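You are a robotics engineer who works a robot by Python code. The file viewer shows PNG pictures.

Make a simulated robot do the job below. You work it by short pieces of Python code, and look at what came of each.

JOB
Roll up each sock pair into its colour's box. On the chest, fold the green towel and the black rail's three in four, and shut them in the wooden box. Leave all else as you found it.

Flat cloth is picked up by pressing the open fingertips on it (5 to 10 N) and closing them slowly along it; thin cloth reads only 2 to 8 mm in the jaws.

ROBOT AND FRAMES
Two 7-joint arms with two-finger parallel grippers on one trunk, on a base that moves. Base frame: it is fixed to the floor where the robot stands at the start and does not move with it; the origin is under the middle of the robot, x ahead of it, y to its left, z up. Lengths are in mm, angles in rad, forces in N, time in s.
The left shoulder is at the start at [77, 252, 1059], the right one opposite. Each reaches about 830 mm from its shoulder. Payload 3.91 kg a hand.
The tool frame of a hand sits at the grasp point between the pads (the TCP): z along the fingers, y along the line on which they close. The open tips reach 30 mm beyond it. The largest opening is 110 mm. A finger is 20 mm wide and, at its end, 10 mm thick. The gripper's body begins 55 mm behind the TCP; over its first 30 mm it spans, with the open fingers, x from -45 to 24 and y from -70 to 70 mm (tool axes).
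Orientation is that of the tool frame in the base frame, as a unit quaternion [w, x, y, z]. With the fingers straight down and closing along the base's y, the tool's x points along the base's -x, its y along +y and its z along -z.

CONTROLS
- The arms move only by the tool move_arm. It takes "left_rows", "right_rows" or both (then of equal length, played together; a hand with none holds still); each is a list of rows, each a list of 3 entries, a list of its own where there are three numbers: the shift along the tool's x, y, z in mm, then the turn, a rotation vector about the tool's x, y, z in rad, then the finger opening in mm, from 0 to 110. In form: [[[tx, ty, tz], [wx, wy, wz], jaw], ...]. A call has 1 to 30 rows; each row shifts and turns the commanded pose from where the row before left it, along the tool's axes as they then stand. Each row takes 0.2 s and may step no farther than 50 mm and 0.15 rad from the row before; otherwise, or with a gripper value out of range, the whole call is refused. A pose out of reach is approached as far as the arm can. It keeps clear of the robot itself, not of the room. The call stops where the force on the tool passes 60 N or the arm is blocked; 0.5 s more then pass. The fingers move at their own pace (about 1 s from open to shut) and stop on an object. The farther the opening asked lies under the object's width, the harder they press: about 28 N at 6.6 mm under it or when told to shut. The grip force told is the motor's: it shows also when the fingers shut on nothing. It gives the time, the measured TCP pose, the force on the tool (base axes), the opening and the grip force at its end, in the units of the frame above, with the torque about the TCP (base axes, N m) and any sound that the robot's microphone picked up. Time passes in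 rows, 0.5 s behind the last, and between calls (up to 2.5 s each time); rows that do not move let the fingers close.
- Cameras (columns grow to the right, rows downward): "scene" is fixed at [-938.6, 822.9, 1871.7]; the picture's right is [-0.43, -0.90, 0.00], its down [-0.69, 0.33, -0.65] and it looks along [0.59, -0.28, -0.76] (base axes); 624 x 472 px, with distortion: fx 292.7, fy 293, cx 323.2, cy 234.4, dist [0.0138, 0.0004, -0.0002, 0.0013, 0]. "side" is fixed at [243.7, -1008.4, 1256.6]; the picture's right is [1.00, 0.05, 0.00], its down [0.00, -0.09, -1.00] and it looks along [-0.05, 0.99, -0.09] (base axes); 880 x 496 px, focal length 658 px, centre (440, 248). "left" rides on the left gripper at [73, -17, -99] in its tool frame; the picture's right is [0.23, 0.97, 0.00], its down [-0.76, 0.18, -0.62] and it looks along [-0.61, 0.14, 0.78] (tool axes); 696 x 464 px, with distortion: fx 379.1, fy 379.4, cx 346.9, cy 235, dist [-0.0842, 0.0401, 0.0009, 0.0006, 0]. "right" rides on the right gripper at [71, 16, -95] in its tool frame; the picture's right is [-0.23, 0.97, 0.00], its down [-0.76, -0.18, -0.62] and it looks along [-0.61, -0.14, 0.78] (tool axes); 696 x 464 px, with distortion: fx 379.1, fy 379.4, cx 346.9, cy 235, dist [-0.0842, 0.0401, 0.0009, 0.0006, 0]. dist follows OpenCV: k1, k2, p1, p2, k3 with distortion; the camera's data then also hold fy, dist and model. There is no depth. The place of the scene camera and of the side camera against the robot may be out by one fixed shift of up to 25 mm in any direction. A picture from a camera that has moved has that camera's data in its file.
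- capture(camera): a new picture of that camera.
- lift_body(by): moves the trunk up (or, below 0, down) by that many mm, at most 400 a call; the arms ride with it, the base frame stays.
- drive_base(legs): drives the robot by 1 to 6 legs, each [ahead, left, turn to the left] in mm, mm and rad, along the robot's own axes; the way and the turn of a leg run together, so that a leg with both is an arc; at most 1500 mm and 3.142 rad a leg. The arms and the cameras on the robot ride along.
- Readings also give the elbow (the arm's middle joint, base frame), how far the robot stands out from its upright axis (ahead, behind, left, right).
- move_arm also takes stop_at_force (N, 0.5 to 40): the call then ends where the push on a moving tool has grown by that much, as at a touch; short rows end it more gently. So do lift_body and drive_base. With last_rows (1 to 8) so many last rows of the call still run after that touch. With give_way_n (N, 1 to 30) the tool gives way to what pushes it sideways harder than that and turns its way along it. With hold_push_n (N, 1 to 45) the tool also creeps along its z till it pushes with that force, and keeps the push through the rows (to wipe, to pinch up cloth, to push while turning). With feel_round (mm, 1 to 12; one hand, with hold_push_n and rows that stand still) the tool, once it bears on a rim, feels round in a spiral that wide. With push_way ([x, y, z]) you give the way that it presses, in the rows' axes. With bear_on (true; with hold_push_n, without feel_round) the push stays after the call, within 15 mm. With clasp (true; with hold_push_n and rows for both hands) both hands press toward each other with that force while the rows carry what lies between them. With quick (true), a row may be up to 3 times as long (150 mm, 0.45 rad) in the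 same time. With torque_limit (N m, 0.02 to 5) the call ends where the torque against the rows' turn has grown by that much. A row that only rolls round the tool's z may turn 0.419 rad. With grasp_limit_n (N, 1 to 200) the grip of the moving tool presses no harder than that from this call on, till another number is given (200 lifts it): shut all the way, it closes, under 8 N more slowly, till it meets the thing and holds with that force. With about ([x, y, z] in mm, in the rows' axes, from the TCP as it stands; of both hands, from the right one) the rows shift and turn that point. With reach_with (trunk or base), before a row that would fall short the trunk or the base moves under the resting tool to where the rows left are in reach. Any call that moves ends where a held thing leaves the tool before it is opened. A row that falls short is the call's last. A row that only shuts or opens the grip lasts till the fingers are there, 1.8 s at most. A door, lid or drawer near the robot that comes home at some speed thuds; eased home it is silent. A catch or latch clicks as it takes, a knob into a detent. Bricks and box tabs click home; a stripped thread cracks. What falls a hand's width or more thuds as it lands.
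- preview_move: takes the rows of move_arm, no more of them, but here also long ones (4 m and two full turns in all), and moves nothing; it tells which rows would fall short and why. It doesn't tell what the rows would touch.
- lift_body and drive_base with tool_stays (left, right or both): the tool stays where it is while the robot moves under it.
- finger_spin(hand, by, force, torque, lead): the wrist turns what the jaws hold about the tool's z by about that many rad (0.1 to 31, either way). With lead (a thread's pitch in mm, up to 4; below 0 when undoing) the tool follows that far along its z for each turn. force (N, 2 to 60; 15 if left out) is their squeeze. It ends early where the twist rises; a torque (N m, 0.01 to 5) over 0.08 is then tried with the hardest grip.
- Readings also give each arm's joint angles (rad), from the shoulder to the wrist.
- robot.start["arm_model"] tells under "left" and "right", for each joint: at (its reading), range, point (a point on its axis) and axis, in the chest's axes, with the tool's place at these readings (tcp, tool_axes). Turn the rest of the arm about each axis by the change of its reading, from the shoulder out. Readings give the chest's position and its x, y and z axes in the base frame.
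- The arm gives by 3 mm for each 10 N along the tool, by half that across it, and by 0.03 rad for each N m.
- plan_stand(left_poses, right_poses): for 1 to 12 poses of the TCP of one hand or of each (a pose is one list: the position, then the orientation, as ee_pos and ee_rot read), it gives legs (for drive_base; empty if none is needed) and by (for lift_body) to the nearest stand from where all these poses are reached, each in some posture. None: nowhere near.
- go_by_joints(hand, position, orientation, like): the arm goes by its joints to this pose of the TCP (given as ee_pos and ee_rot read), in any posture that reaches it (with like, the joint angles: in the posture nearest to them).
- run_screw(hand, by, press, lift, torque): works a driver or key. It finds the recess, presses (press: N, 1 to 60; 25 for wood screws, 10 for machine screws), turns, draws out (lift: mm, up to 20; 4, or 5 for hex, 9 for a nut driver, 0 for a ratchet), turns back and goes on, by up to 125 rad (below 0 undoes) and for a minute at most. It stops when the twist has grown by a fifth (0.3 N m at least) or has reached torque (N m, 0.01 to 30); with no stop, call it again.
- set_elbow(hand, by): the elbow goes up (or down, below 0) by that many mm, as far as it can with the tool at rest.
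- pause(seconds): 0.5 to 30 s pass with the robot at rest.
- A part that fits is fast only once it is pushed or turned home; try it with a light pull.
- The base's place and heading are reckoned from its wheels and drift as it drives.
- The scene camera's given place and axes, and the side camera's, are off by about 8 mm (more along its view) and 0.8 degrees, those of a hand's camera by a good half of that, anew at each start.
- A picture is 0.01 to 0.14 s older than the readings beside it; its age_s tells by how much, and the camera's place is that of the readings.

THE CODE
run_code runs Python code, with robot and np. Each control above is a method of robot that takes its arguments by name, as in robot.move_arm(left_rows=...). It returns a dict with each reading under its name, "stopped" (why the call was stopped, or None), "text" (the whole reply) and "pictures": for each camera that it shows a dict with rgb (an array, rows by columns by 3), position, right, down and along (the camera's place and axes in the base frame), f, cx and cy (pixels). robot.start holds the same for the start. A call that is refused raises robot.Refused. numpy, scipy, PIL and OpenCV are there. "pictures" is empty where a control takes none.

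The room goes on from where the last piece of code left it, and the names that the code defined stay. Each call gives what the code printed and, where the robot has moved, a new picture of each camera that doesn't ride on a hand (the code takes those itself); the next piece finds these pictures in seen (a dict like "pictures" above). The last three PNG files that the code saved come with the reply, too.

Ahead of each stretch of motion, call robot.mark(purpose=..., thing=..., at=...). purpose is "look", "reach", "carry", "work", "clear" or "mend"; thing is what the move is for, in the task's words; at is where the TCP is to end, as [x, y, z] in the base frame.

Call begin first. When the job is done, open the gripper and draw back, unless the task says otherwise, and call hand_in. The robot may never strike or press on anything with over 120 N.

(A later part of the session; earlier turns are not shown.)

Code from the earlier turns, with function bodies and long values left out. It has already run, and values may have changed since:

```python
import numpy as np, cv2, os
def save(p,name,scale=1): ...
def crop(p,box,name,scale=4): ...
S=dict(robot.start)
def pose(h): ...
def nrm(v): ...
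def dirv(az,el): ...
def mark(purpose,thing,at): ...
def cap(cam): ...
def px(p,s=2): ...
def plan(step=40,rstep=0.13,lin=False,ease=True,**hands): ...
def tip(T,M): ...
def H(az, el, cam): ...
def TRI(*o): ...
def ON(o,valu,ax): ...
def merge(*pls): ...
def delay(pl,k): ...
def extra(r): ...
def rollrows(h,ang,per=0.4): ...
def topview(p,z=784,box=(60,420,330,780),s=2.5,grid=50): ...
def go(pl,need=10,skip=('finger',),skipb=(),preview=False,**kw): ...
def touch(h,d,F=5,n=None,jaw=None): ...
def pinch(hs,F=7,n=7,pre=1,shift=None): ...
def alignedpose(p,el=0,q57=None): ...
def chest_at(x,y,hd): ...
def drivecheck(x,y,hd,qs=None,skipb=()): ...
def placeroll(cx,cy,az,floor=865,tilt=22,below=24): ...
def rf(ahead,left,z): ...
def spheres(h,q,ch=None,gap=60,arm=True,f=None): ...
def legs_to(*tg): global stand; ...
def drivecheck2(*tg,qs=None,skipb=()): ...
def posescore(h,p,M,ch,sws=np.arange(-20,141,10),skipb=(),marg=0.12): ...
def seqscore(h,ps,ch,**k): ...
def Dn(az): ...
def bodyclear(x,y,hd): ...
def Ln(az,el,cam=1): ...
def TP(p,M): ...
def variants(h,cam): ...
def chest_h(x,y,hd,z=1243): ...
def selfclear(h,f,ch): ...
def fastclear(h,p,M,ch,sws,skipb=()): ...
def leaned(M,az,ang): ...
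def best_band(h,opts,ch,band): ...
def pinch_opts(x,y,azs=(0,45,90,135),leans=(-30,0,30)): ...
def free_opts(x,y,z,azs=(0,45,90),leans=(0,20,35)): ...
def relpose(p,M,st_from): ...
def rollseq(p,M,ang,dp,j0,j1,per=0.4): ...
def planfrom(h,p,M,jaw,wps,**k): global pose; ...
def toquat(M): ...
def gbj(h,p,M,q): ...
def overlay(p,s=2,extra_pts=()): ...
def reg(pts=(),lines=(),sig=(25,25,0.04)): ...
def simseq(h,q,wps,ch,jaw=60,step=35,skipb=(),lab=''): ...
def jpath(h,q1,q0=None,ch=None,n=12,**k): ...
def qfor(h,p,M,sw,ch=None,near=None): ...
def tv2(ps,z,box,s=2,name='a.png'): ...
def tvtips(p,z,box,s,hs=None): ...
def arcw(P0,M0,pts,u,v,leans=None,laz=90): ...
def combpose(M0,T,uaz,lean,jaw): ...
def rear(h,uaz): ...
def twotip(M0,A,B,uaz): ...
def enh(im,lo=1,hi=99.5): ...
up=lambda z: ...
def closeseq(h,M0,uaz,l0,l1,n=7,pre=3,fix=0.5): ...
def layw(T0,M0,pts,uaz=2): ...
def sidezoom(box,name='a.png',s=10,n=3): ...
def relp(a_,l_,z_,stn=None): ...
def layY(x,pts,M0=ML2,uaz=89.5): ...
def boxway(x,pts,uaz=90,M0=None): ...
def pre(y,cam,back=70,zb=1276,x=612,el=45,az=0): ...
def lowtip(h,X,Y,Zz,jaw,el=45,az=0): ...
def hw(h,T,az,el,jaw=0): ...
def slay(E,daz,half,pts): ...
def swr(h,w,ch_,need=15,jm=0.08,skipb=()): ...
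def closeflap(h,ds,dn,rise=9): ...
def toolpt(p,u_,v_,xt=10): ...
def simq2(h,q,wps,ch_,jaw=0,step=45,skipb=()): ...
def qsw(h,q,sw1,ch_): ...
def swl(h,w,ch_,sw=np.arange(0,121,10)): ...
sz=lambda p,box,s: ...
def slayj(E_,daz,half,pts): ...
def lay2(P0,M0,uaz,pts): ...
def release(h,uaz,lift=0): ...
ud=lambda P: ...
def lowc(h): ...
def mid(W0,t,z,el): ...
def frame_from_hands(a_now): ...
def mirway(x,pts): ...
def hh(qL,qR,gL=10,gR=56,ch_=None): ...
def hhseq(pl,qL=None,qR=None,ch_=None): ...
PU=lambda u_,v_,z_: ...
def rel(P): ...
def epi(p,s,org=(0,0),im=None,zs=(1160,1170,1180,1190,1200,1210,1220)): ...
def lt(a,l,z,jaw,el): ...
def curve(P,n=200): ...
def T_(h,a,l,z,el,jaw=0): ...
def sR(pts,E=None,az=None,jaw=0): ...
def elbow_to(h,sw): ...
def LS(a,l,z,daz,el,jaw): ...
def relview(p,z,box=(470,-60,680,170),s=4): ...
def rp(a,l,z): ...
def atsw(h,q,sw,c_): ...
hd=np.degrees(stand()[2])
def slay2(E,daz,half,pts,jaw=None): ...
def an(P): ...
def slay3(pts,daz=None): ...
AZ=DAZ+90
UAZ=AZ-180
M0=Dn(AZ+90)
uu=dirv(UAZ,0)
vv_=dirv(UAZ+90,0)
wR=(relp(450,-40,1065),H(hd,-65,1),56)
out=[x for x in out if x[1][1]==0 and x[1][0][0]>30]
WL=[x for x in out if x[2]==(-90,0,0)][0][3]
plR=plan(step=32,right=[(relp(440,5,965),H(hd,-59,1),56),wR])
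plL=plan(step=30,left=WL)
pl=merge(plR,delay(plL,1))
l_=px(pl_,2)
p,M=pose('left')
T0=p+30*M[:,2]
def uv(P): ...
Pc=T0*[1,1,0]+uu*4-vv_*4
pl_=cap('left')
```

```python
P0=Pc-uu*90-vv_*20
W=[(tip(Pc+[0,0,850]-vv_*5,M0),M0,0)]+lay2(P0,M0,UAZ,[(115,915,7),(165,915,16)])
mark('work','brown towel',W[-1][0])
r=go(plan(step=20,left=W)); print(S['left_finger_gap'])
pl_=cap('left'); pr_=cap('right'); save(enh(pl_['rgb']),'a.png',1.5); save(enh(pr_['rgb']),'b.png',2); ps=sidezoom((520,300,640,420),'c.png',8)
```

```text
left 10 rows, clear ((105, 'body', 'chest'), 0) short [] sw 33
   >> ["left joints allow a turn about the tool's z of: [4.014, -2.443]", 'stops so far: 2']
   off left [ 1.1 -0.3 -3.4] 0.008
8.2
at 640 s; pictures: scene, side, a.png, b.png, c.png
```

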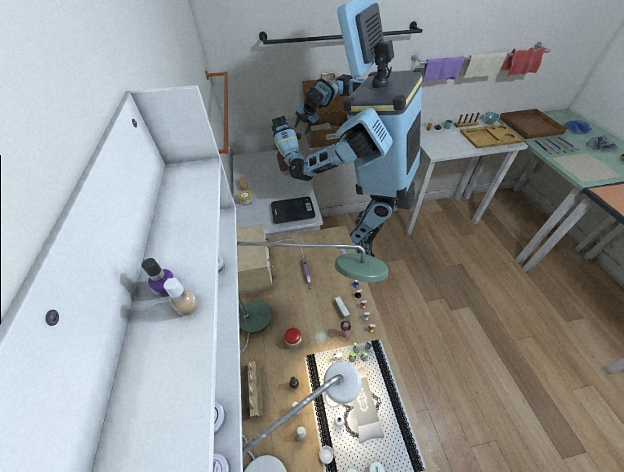

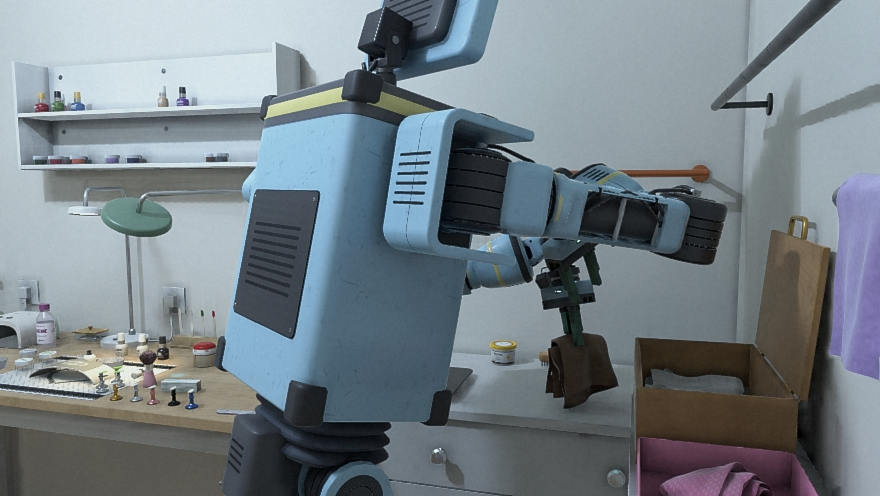

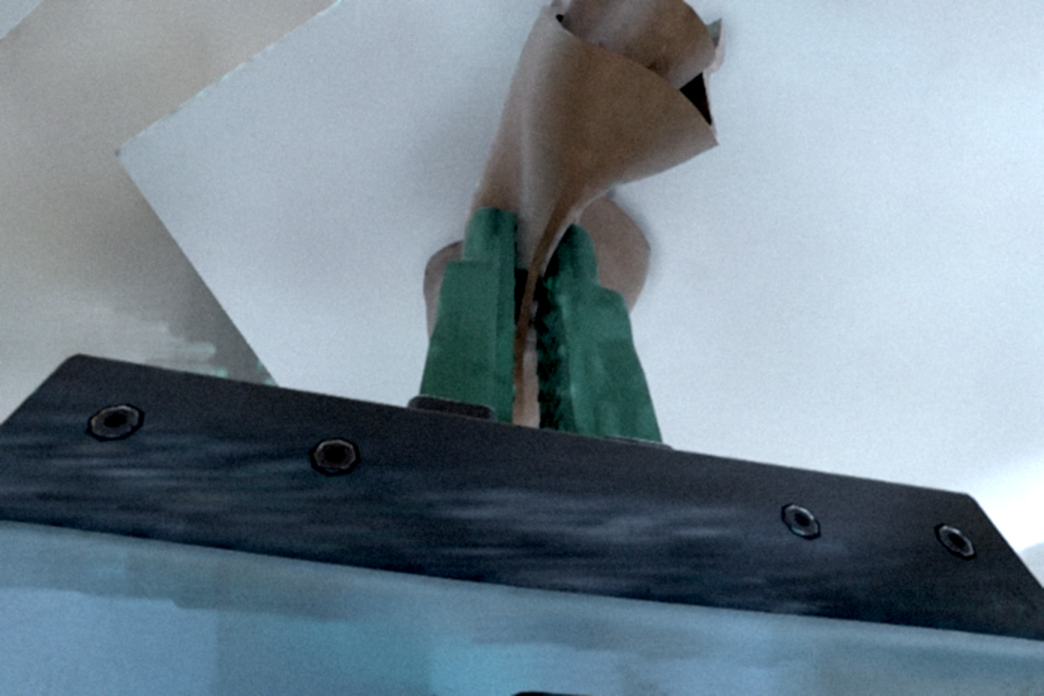

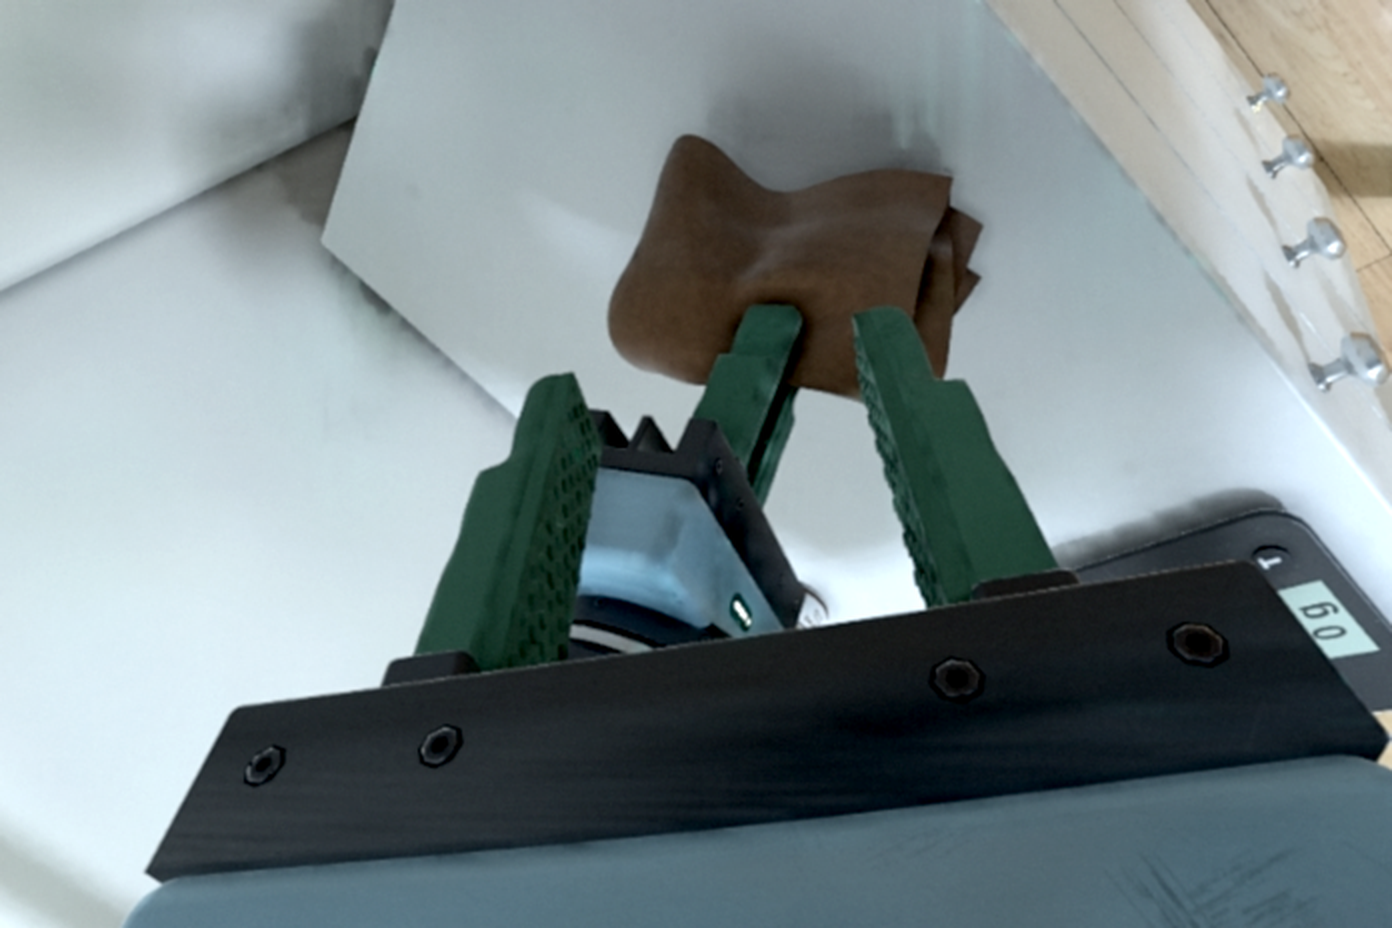

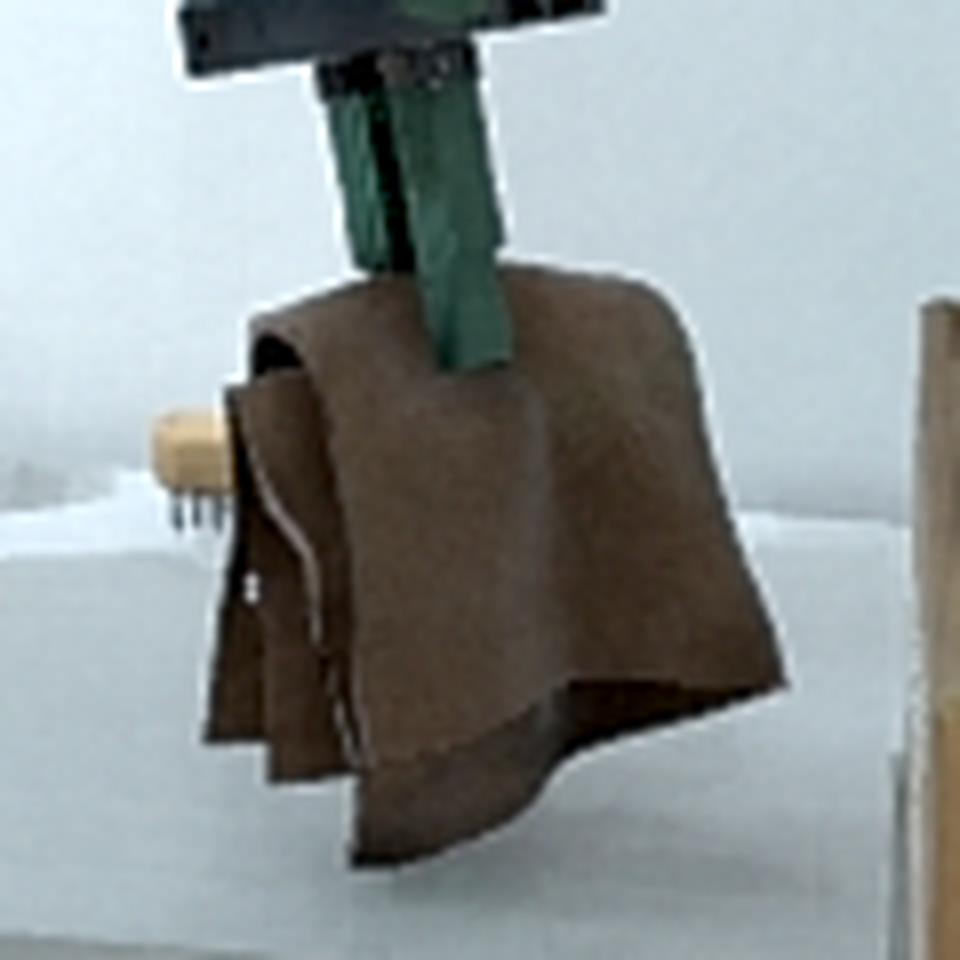

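```python
W=lay2(P0,M0,UAZ,[(148,895,23),(90,870,31),(45,836,35),(5,808,36),(-18,799,36)])
mark('work','brown towel',W[-1][0])
r=go(plan(step=18,left=W)); print(S['left_finger_gap'],S['left_wrist_force'])
pl_=cap('left'); pr_=cap('right'); save(enh(pl_['rgb']),'a.png',1.5); save(enh(pr_['rgb']),'b.png',2); ps=sidezoom((470,320,610,420),'c.png',8)
```

```text
left 14 rows, clear ((39, 'body', 'scale'), 13) short [] sw 39
   >> ["left joints allow a turn about the tool's z of: [3.142, -3.491]", 'stops so far: 2']
7.8 [0.3, -0.4, 0.9]
at 643 s; pictures: scene, side, a.png, b.png, c.png
```

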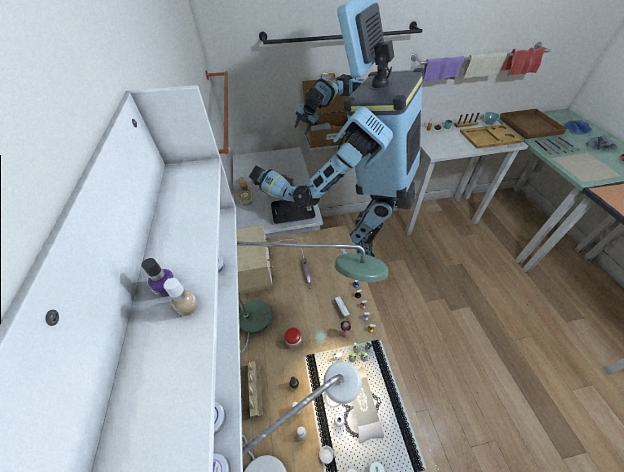

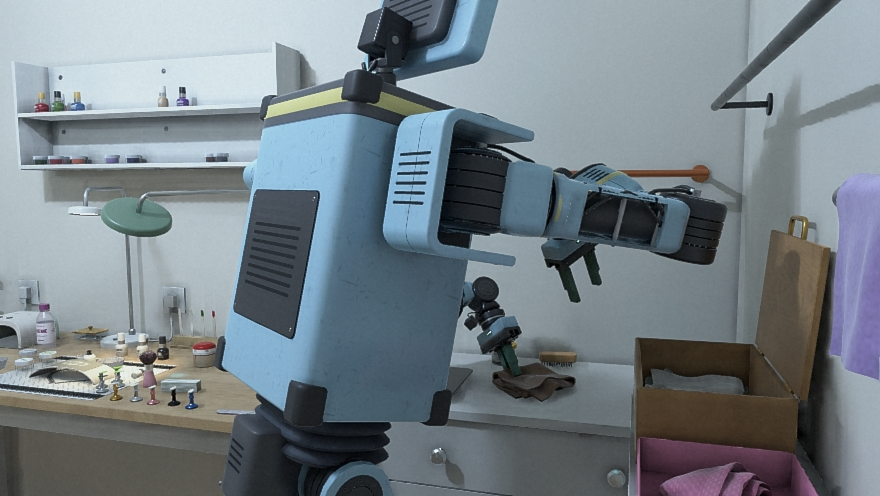

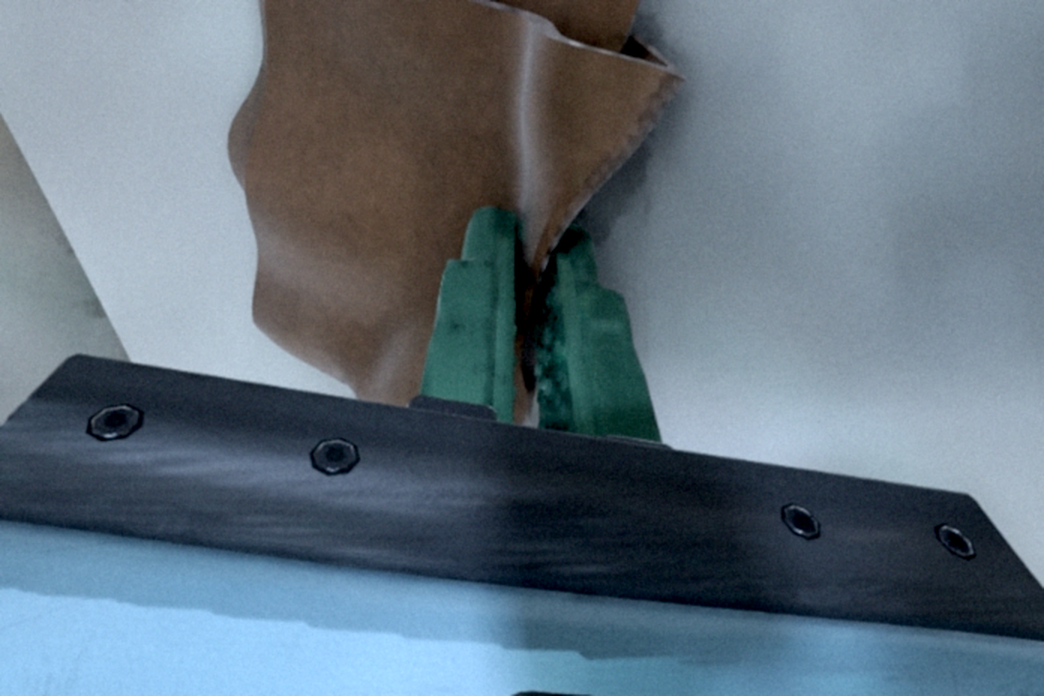

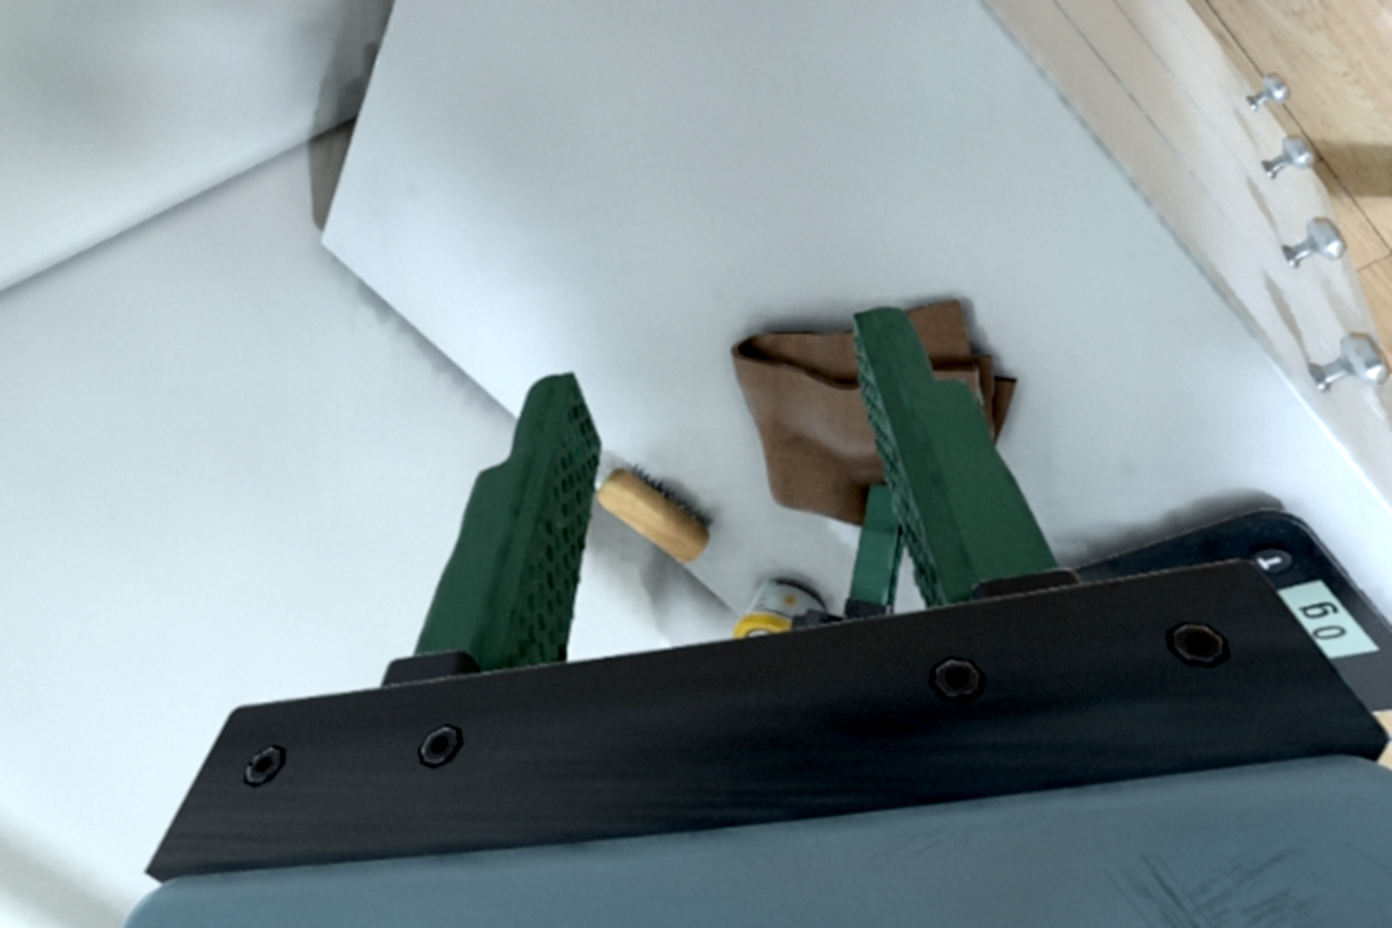

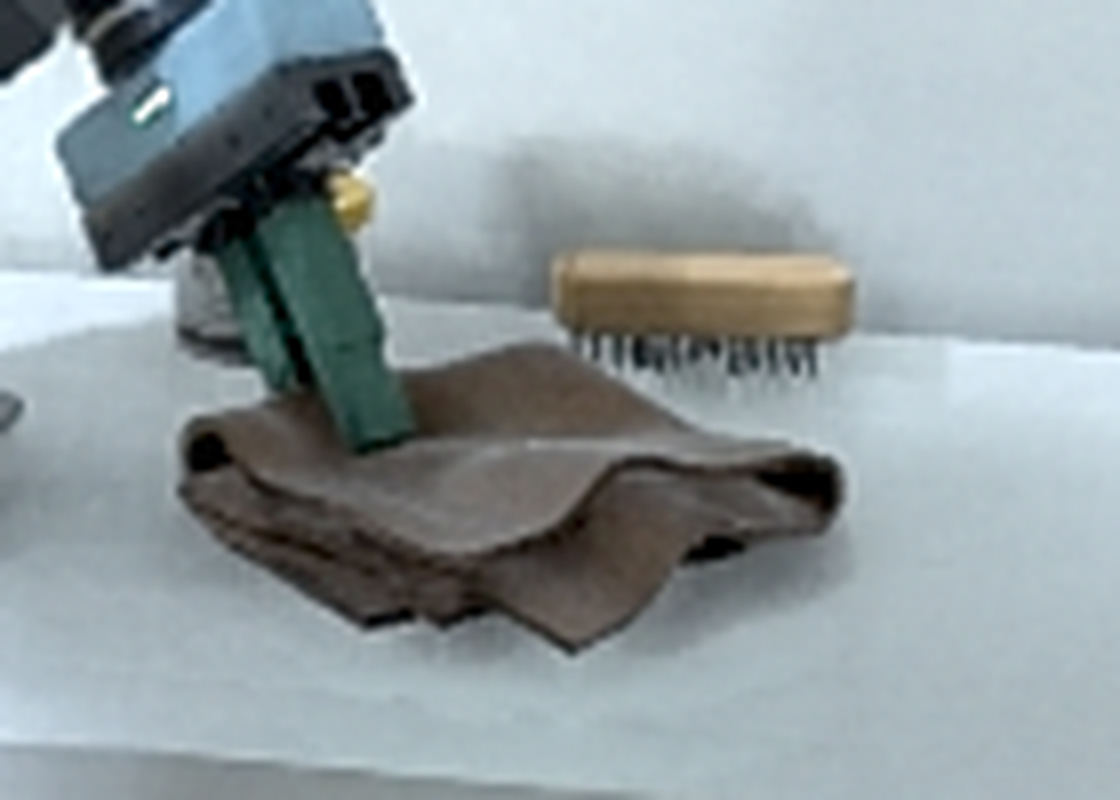

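```python
r_=px(pr_,2); s_=sz(ps,(470,320),8); l_=px(pl_,1.5); p,M=pose('left'); T0=p+30*M[:,2]
for nm,o in dict(bot_out=(r_(1017,379),s_(368,630)),bot_in=(r_(991,356),s_(440,624)),top_in=(r_(959,299),s_(573,655)),top_out=(r_(976,374),s_(472,555)),topfold=(r_(733,350),s_(843,480))).items():
    P,e=TRI(*o); print(nm,uv(P),round(P[2]),np.round(e,1))
crop(pr_,(350,135,530,275),'a.png',7)
```

```text
bot_out [76.7, -71.4] 787 [1.5 1.5]
bot_in [92.1, -58.6] 790 [0.9 0.9]
top_in [125.1, -42.0] 787 [1.5 1.5]
top_out [95.9, -53.3] 810 [3. 3.]
topfold [99.9, 88.1] 805 [1.9 1.9]
at 643 s; pictures: a.png
```

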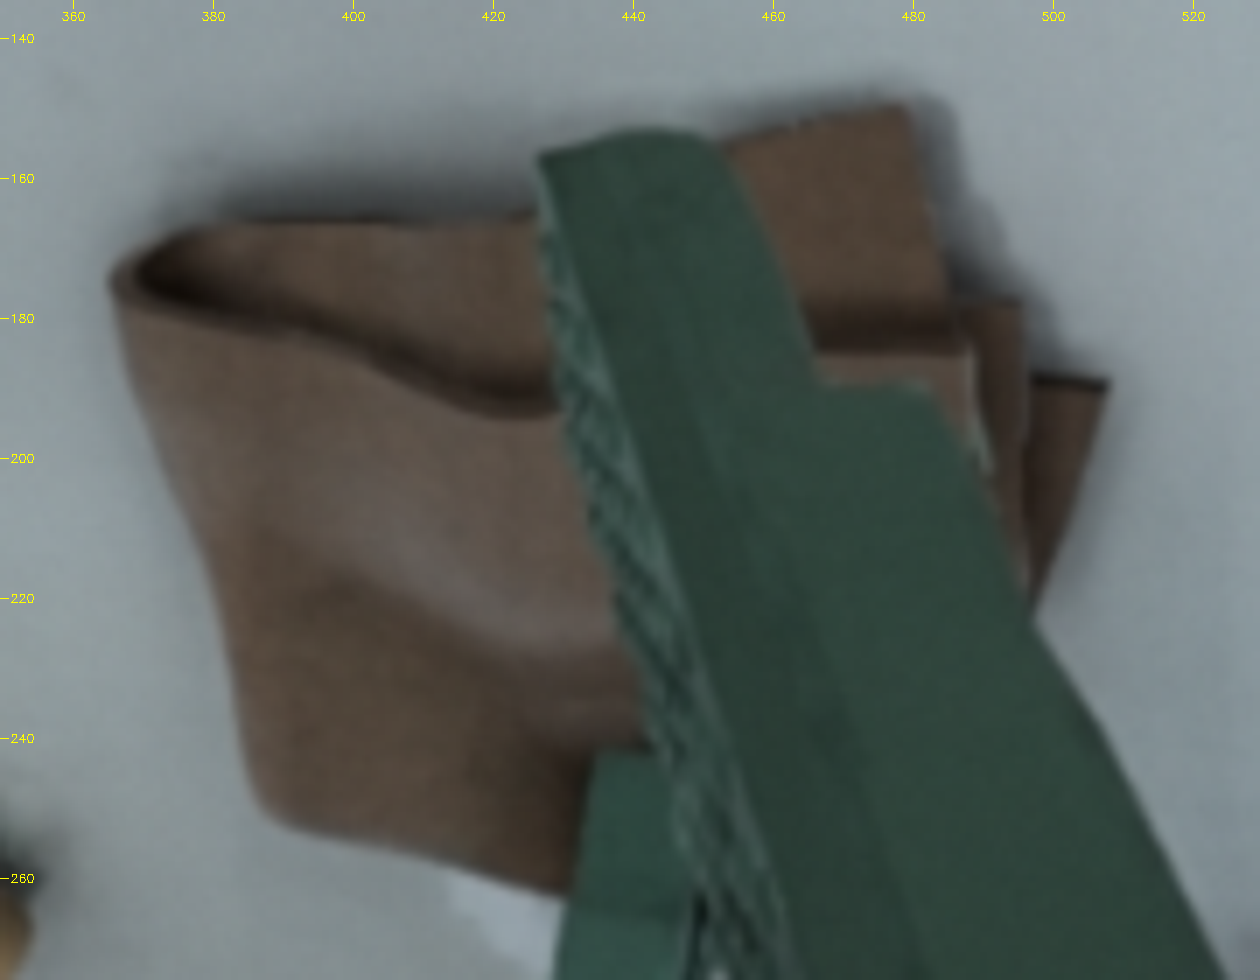

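```python
seq=release('left',UAZ); mark('clear','brown towel',seq[-1][0])
r=go({'left':seq})
pl_=cap('left'); pr_=cap('right'); save(enh(pl_['rgb']),'a.png',2); crop(enh(pr_['rgb']),(350,135,530,300),'b.png',6); ps=sidezoom((470,320,610,420),'c.png',8)
```

```text
left 5 rows, clear ((41, 'body', 'scale'), 0) short [] sw 40
   >> ["left joints allow a turn about the tool's z of: [3.316, -2.793]", 'stops so far: 2']
at 645 s; pictures: scene, side, a.png, b.png, c.png
```

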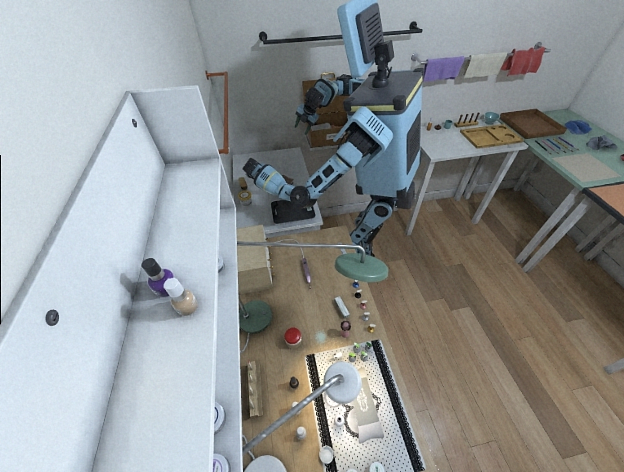

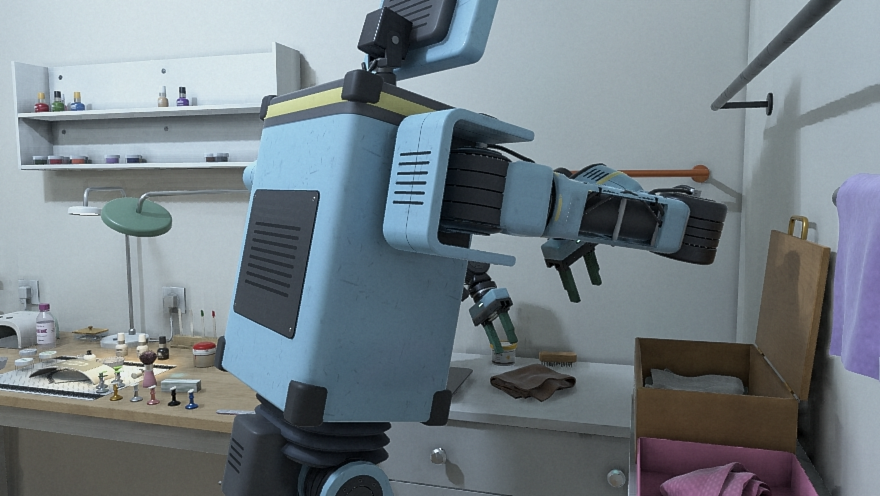

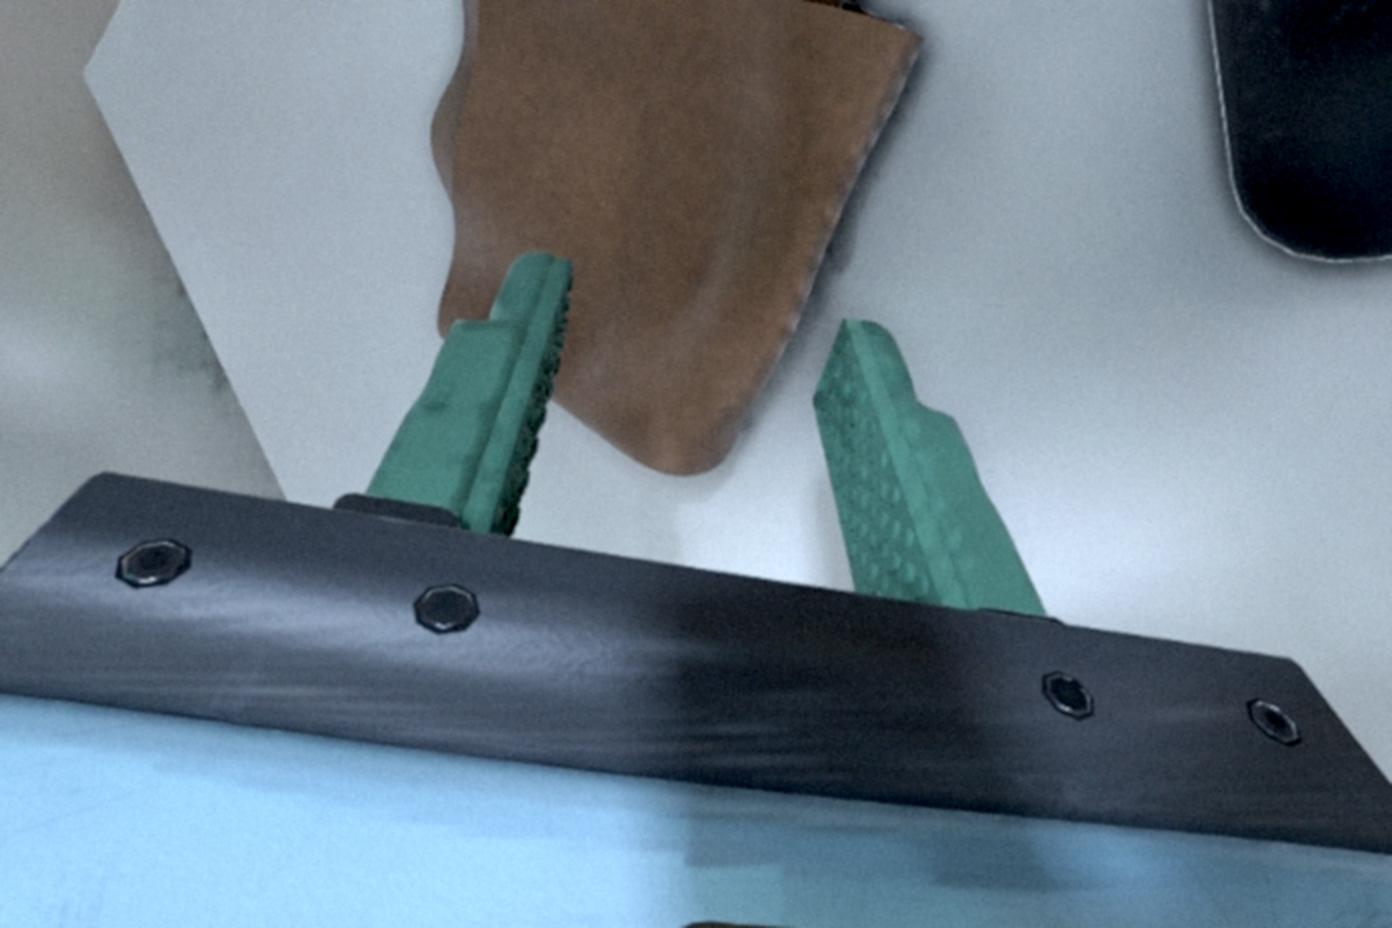

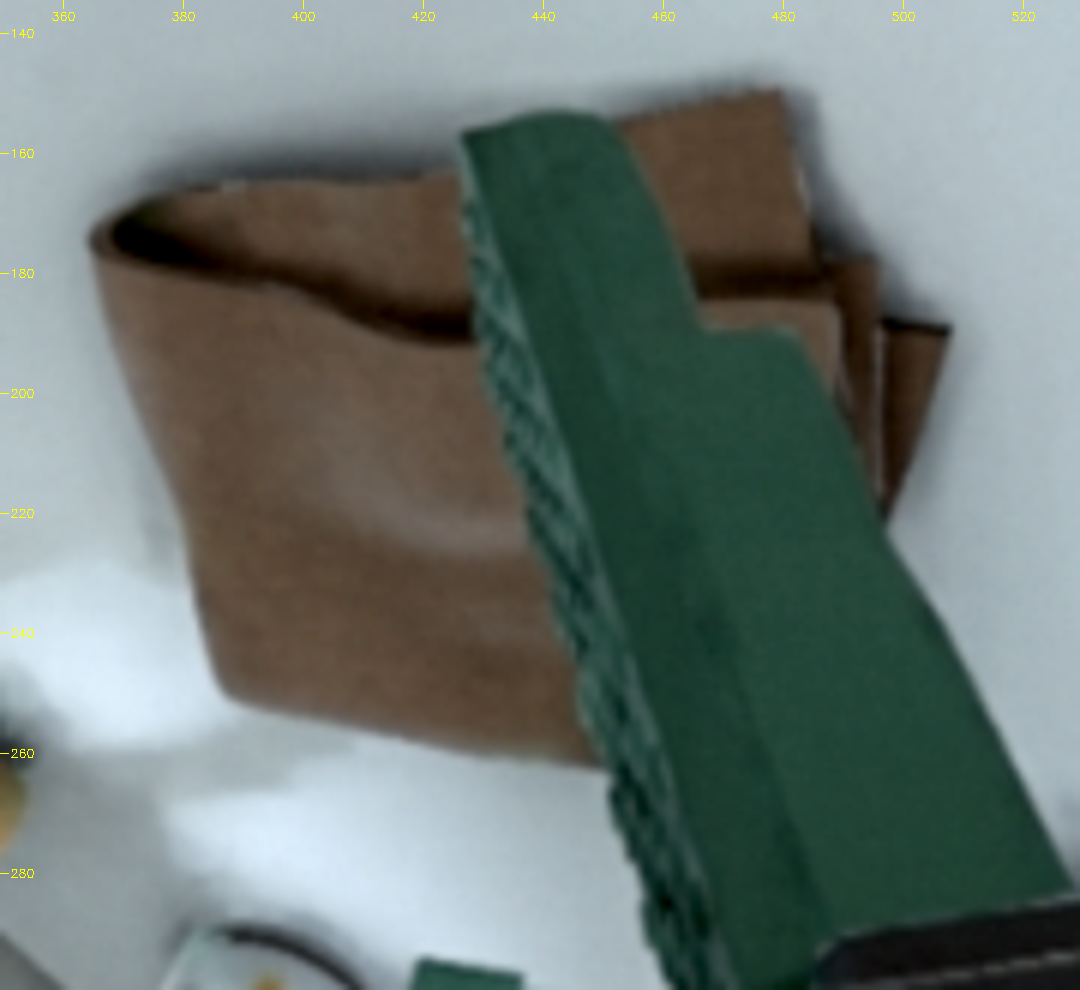

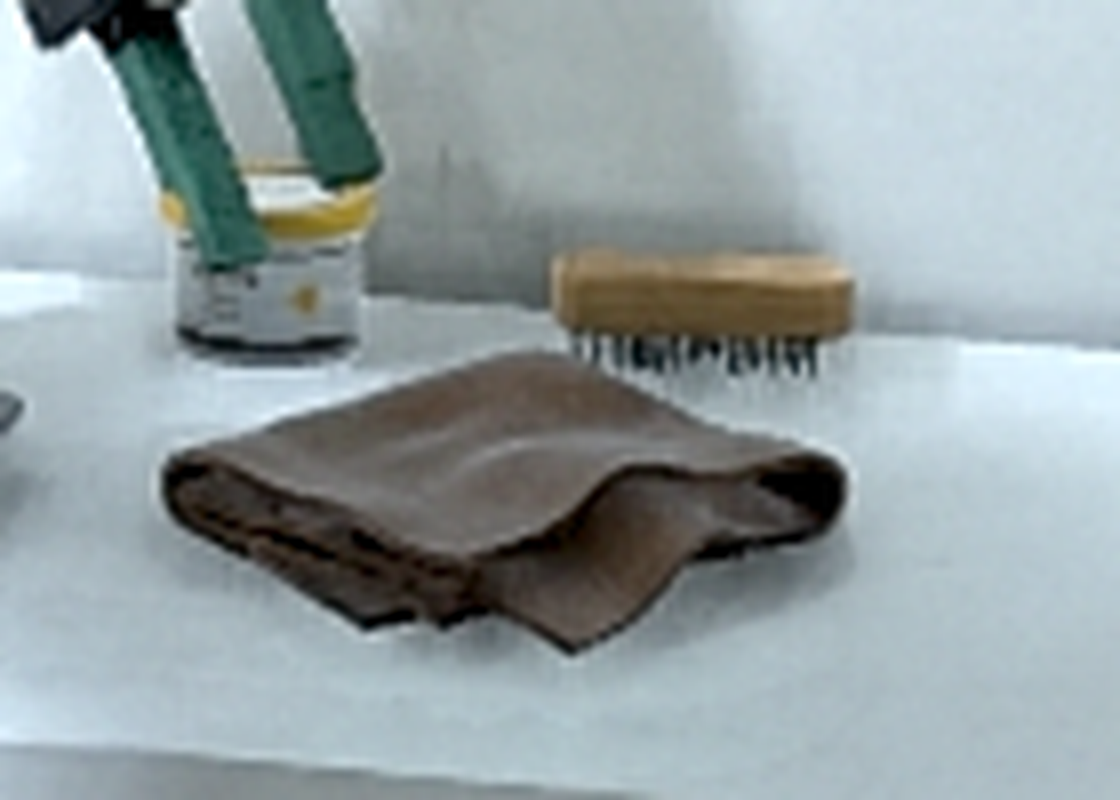

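```python
l_=px(pl_,2); s_=sz(ps,(470,320),8); r_=sz(pr_,(350,135),6)
print('spine',[uv(ON(l_(*u),796,2)) for u in [(920,40),(870,150),(825,255),(780,355),(728,455)]])
for nm,o in dict(spine_near=(l_(915,35),s_(170,465)),apex=(l_(690,472),r_(228,695))).items():
    P,e=TRI(*o); print(nm,uv(P),round(P[2]),np.round(e,1))
print('top edge',[uv(ON(l_(*u),805,2)) for u in [(478,3),(460,130),(452,200),(440,320)]])
```

```text
spine [[-27.8, -53.0], [-25.4, -27.9], [-23.4, 0.1], [-20.5, 32.0], [-14.7, 72.2]]
spine_near [-27.9, -53.1] 803 [1.3 1.3]
apex [-12.6, 73.3] 816 [2.5 2.5]
top edge [[100.1, -28.0], [104.9, 9.9], [107.1, 34.0], [111.0, 82.3]]
at 645 s; pictures: none, as the robot has not moved
```

```python
Sp=T0*[1,1,0]+uu*(-23)+vv_*5
AZ-=4; UAZ=AZ-180; M0=Dn(AZ+90); uu=dirv(UAZ,0); vv_=dirv(UAZ+90,0)
A_=Sp-uu*13+[0,0,784.5]; B_=Sp+uu*48+[0,0,797]; pg,Mg,jg=twotip(M0,A_,B_,UAZ); l0=np.degrees(np.arctan2(12.5,61))
mark('reach','brown towel',pg)
r=go(plan(step=16,rstep=0.1,left=[(pg+[0,0,30]-uu*3,leaned(M0,UAZ,l0+4),jg),(pg+[0,0,2.5],Mg,jg)])); print(S['left_wrist_force'])
mark('work','brown towel',pg)
r=go({'left':closeseq('left',M0,UAZ,l0,3,pre=3)},hold_push_n=7); print(S['left_finger_gap'],S['left_wrist_force'],pose('left')[0]+30*pose('left')[1][:,2])
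pl_=cap('left'); pr_=cap('right'); save(enh(pl_['rgb']),'a.png',1.5); crop(enh(pr_['rgb']),(350,135,530,300),'b.png',6); ps=sidezoom((470,320,610,420),'c.png',8)
```

```text
left 7 rows, clear ((62, 'body', 'jar'), 6) short [] sw 45
   >> ["left joints allow a turn about the tool's z of: [3.491, -3.316]", 'stops so far: 2']
[-0.1, 0.4, 1.1]
left 10 rows, clear ((62, 'body', 'jar'), 0) short [] sw 48
   >> ["left joints allow a turn about the tool's z of: [3.665, -3.142]", 'stops so far: 2']
   off left [ 1.3 -0.1 -4.2] 0.009
12.5 [1.0, 0.1, 8.7] [224.8 568.7 794.8]
at 649 s; pictures: scene, side, a.png, b.png, c.png
```

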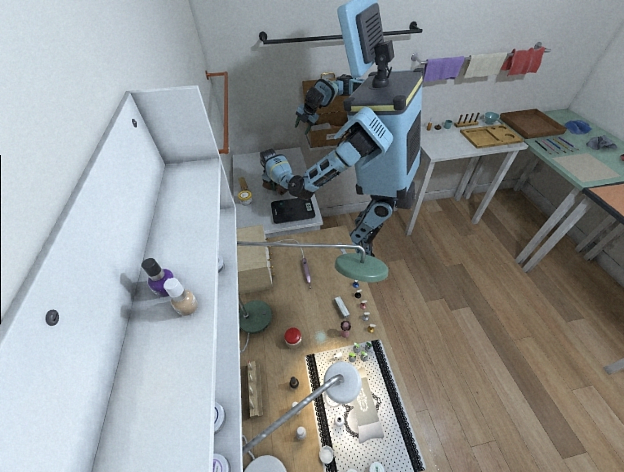

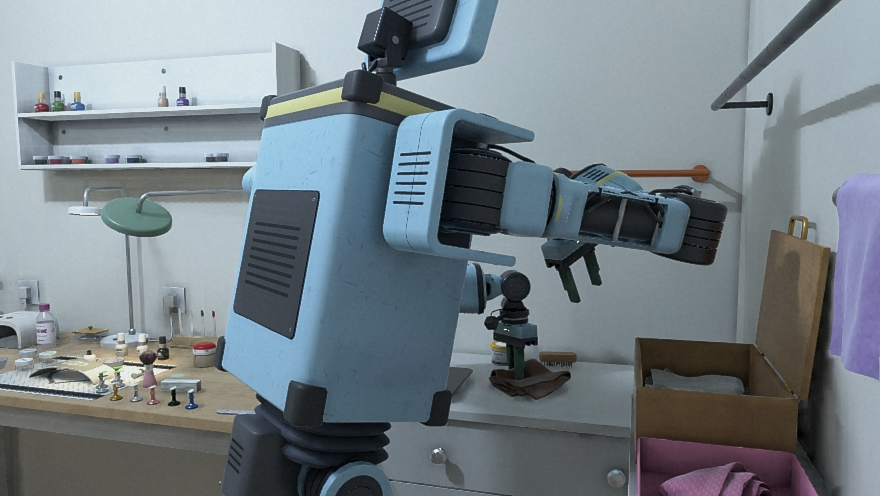

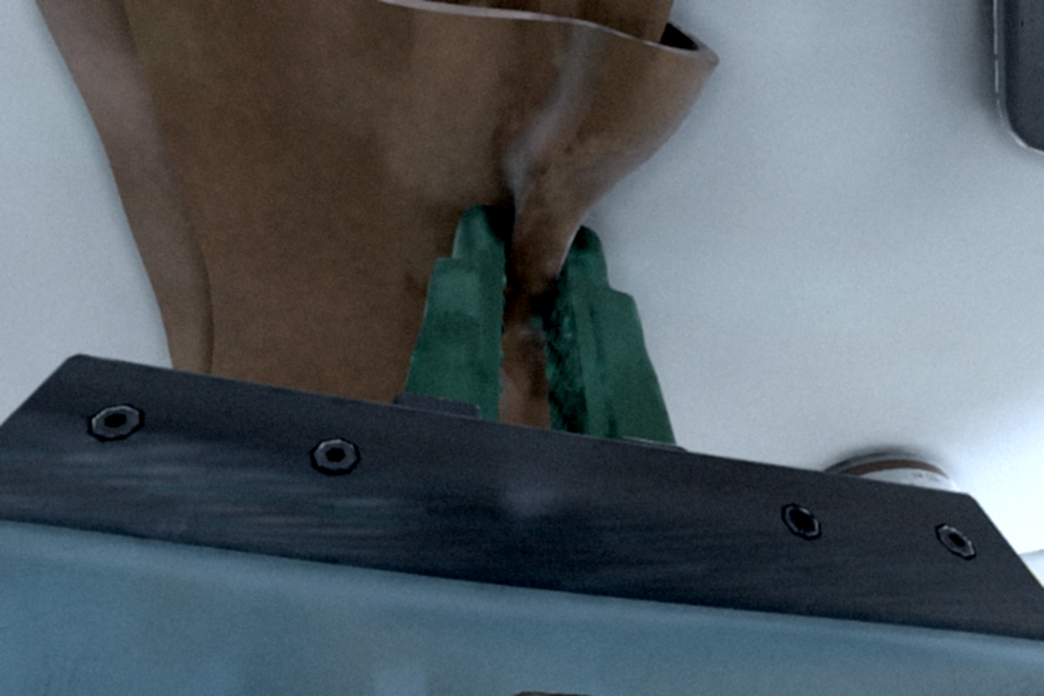

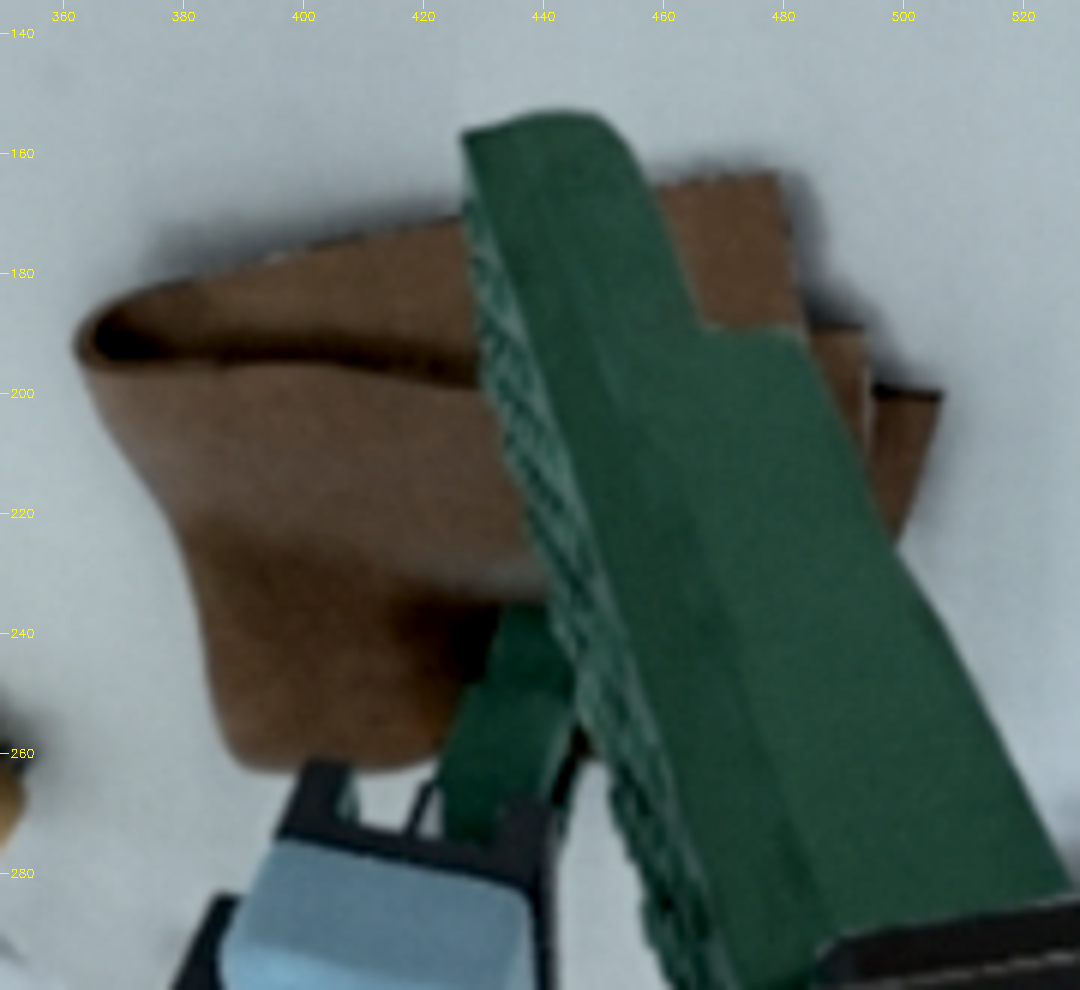

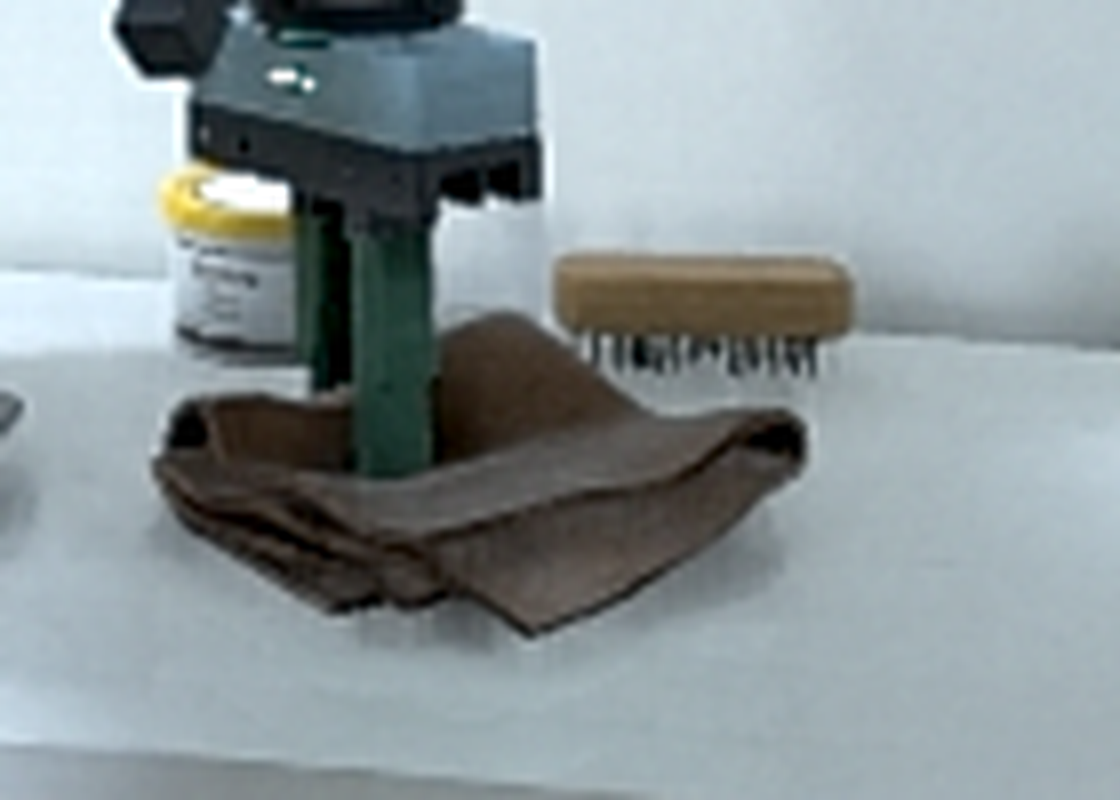

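```python
p,M=pose('left'); T1=p+30*M[:,2]
W=[(tip(T1+uu*20+[0,0,55],M0),M0,0),(tip(T1+uu*75+[0,0,135],M0),M0,0),(tip(T1+uu*110-vv_*25+[0,0,160],M0),M0,0)]
pl=plan(step=24,left=W); print(hhseq(pl))
mark('carry','brown towel',W[-1][0])
r=go(pl); print(S['left_finger_gap'])
pl_=cap('left'); pr_=cap('right'); save(enh(pl_['rgb']),'a.png',1.5); save(enh(pr_['rgb']),'b.png',2); ps=sidezoom((500,280,620,400),'c.png',8)
```

```text
((43, 'wrist', 'body'), 9)
left 10 rows, clear ((88, 'body', 'jar'), 0) short [] sw 47
   >> ["left joints allow a turn about the tool's z of: [4.014, -2.094]", 'stops so far: 2']
   off left [ 0.4 -1.2 -4.1] 0.006
11.3
at 653 s; pictures: scene, side, a.png, b.png, c.png
```

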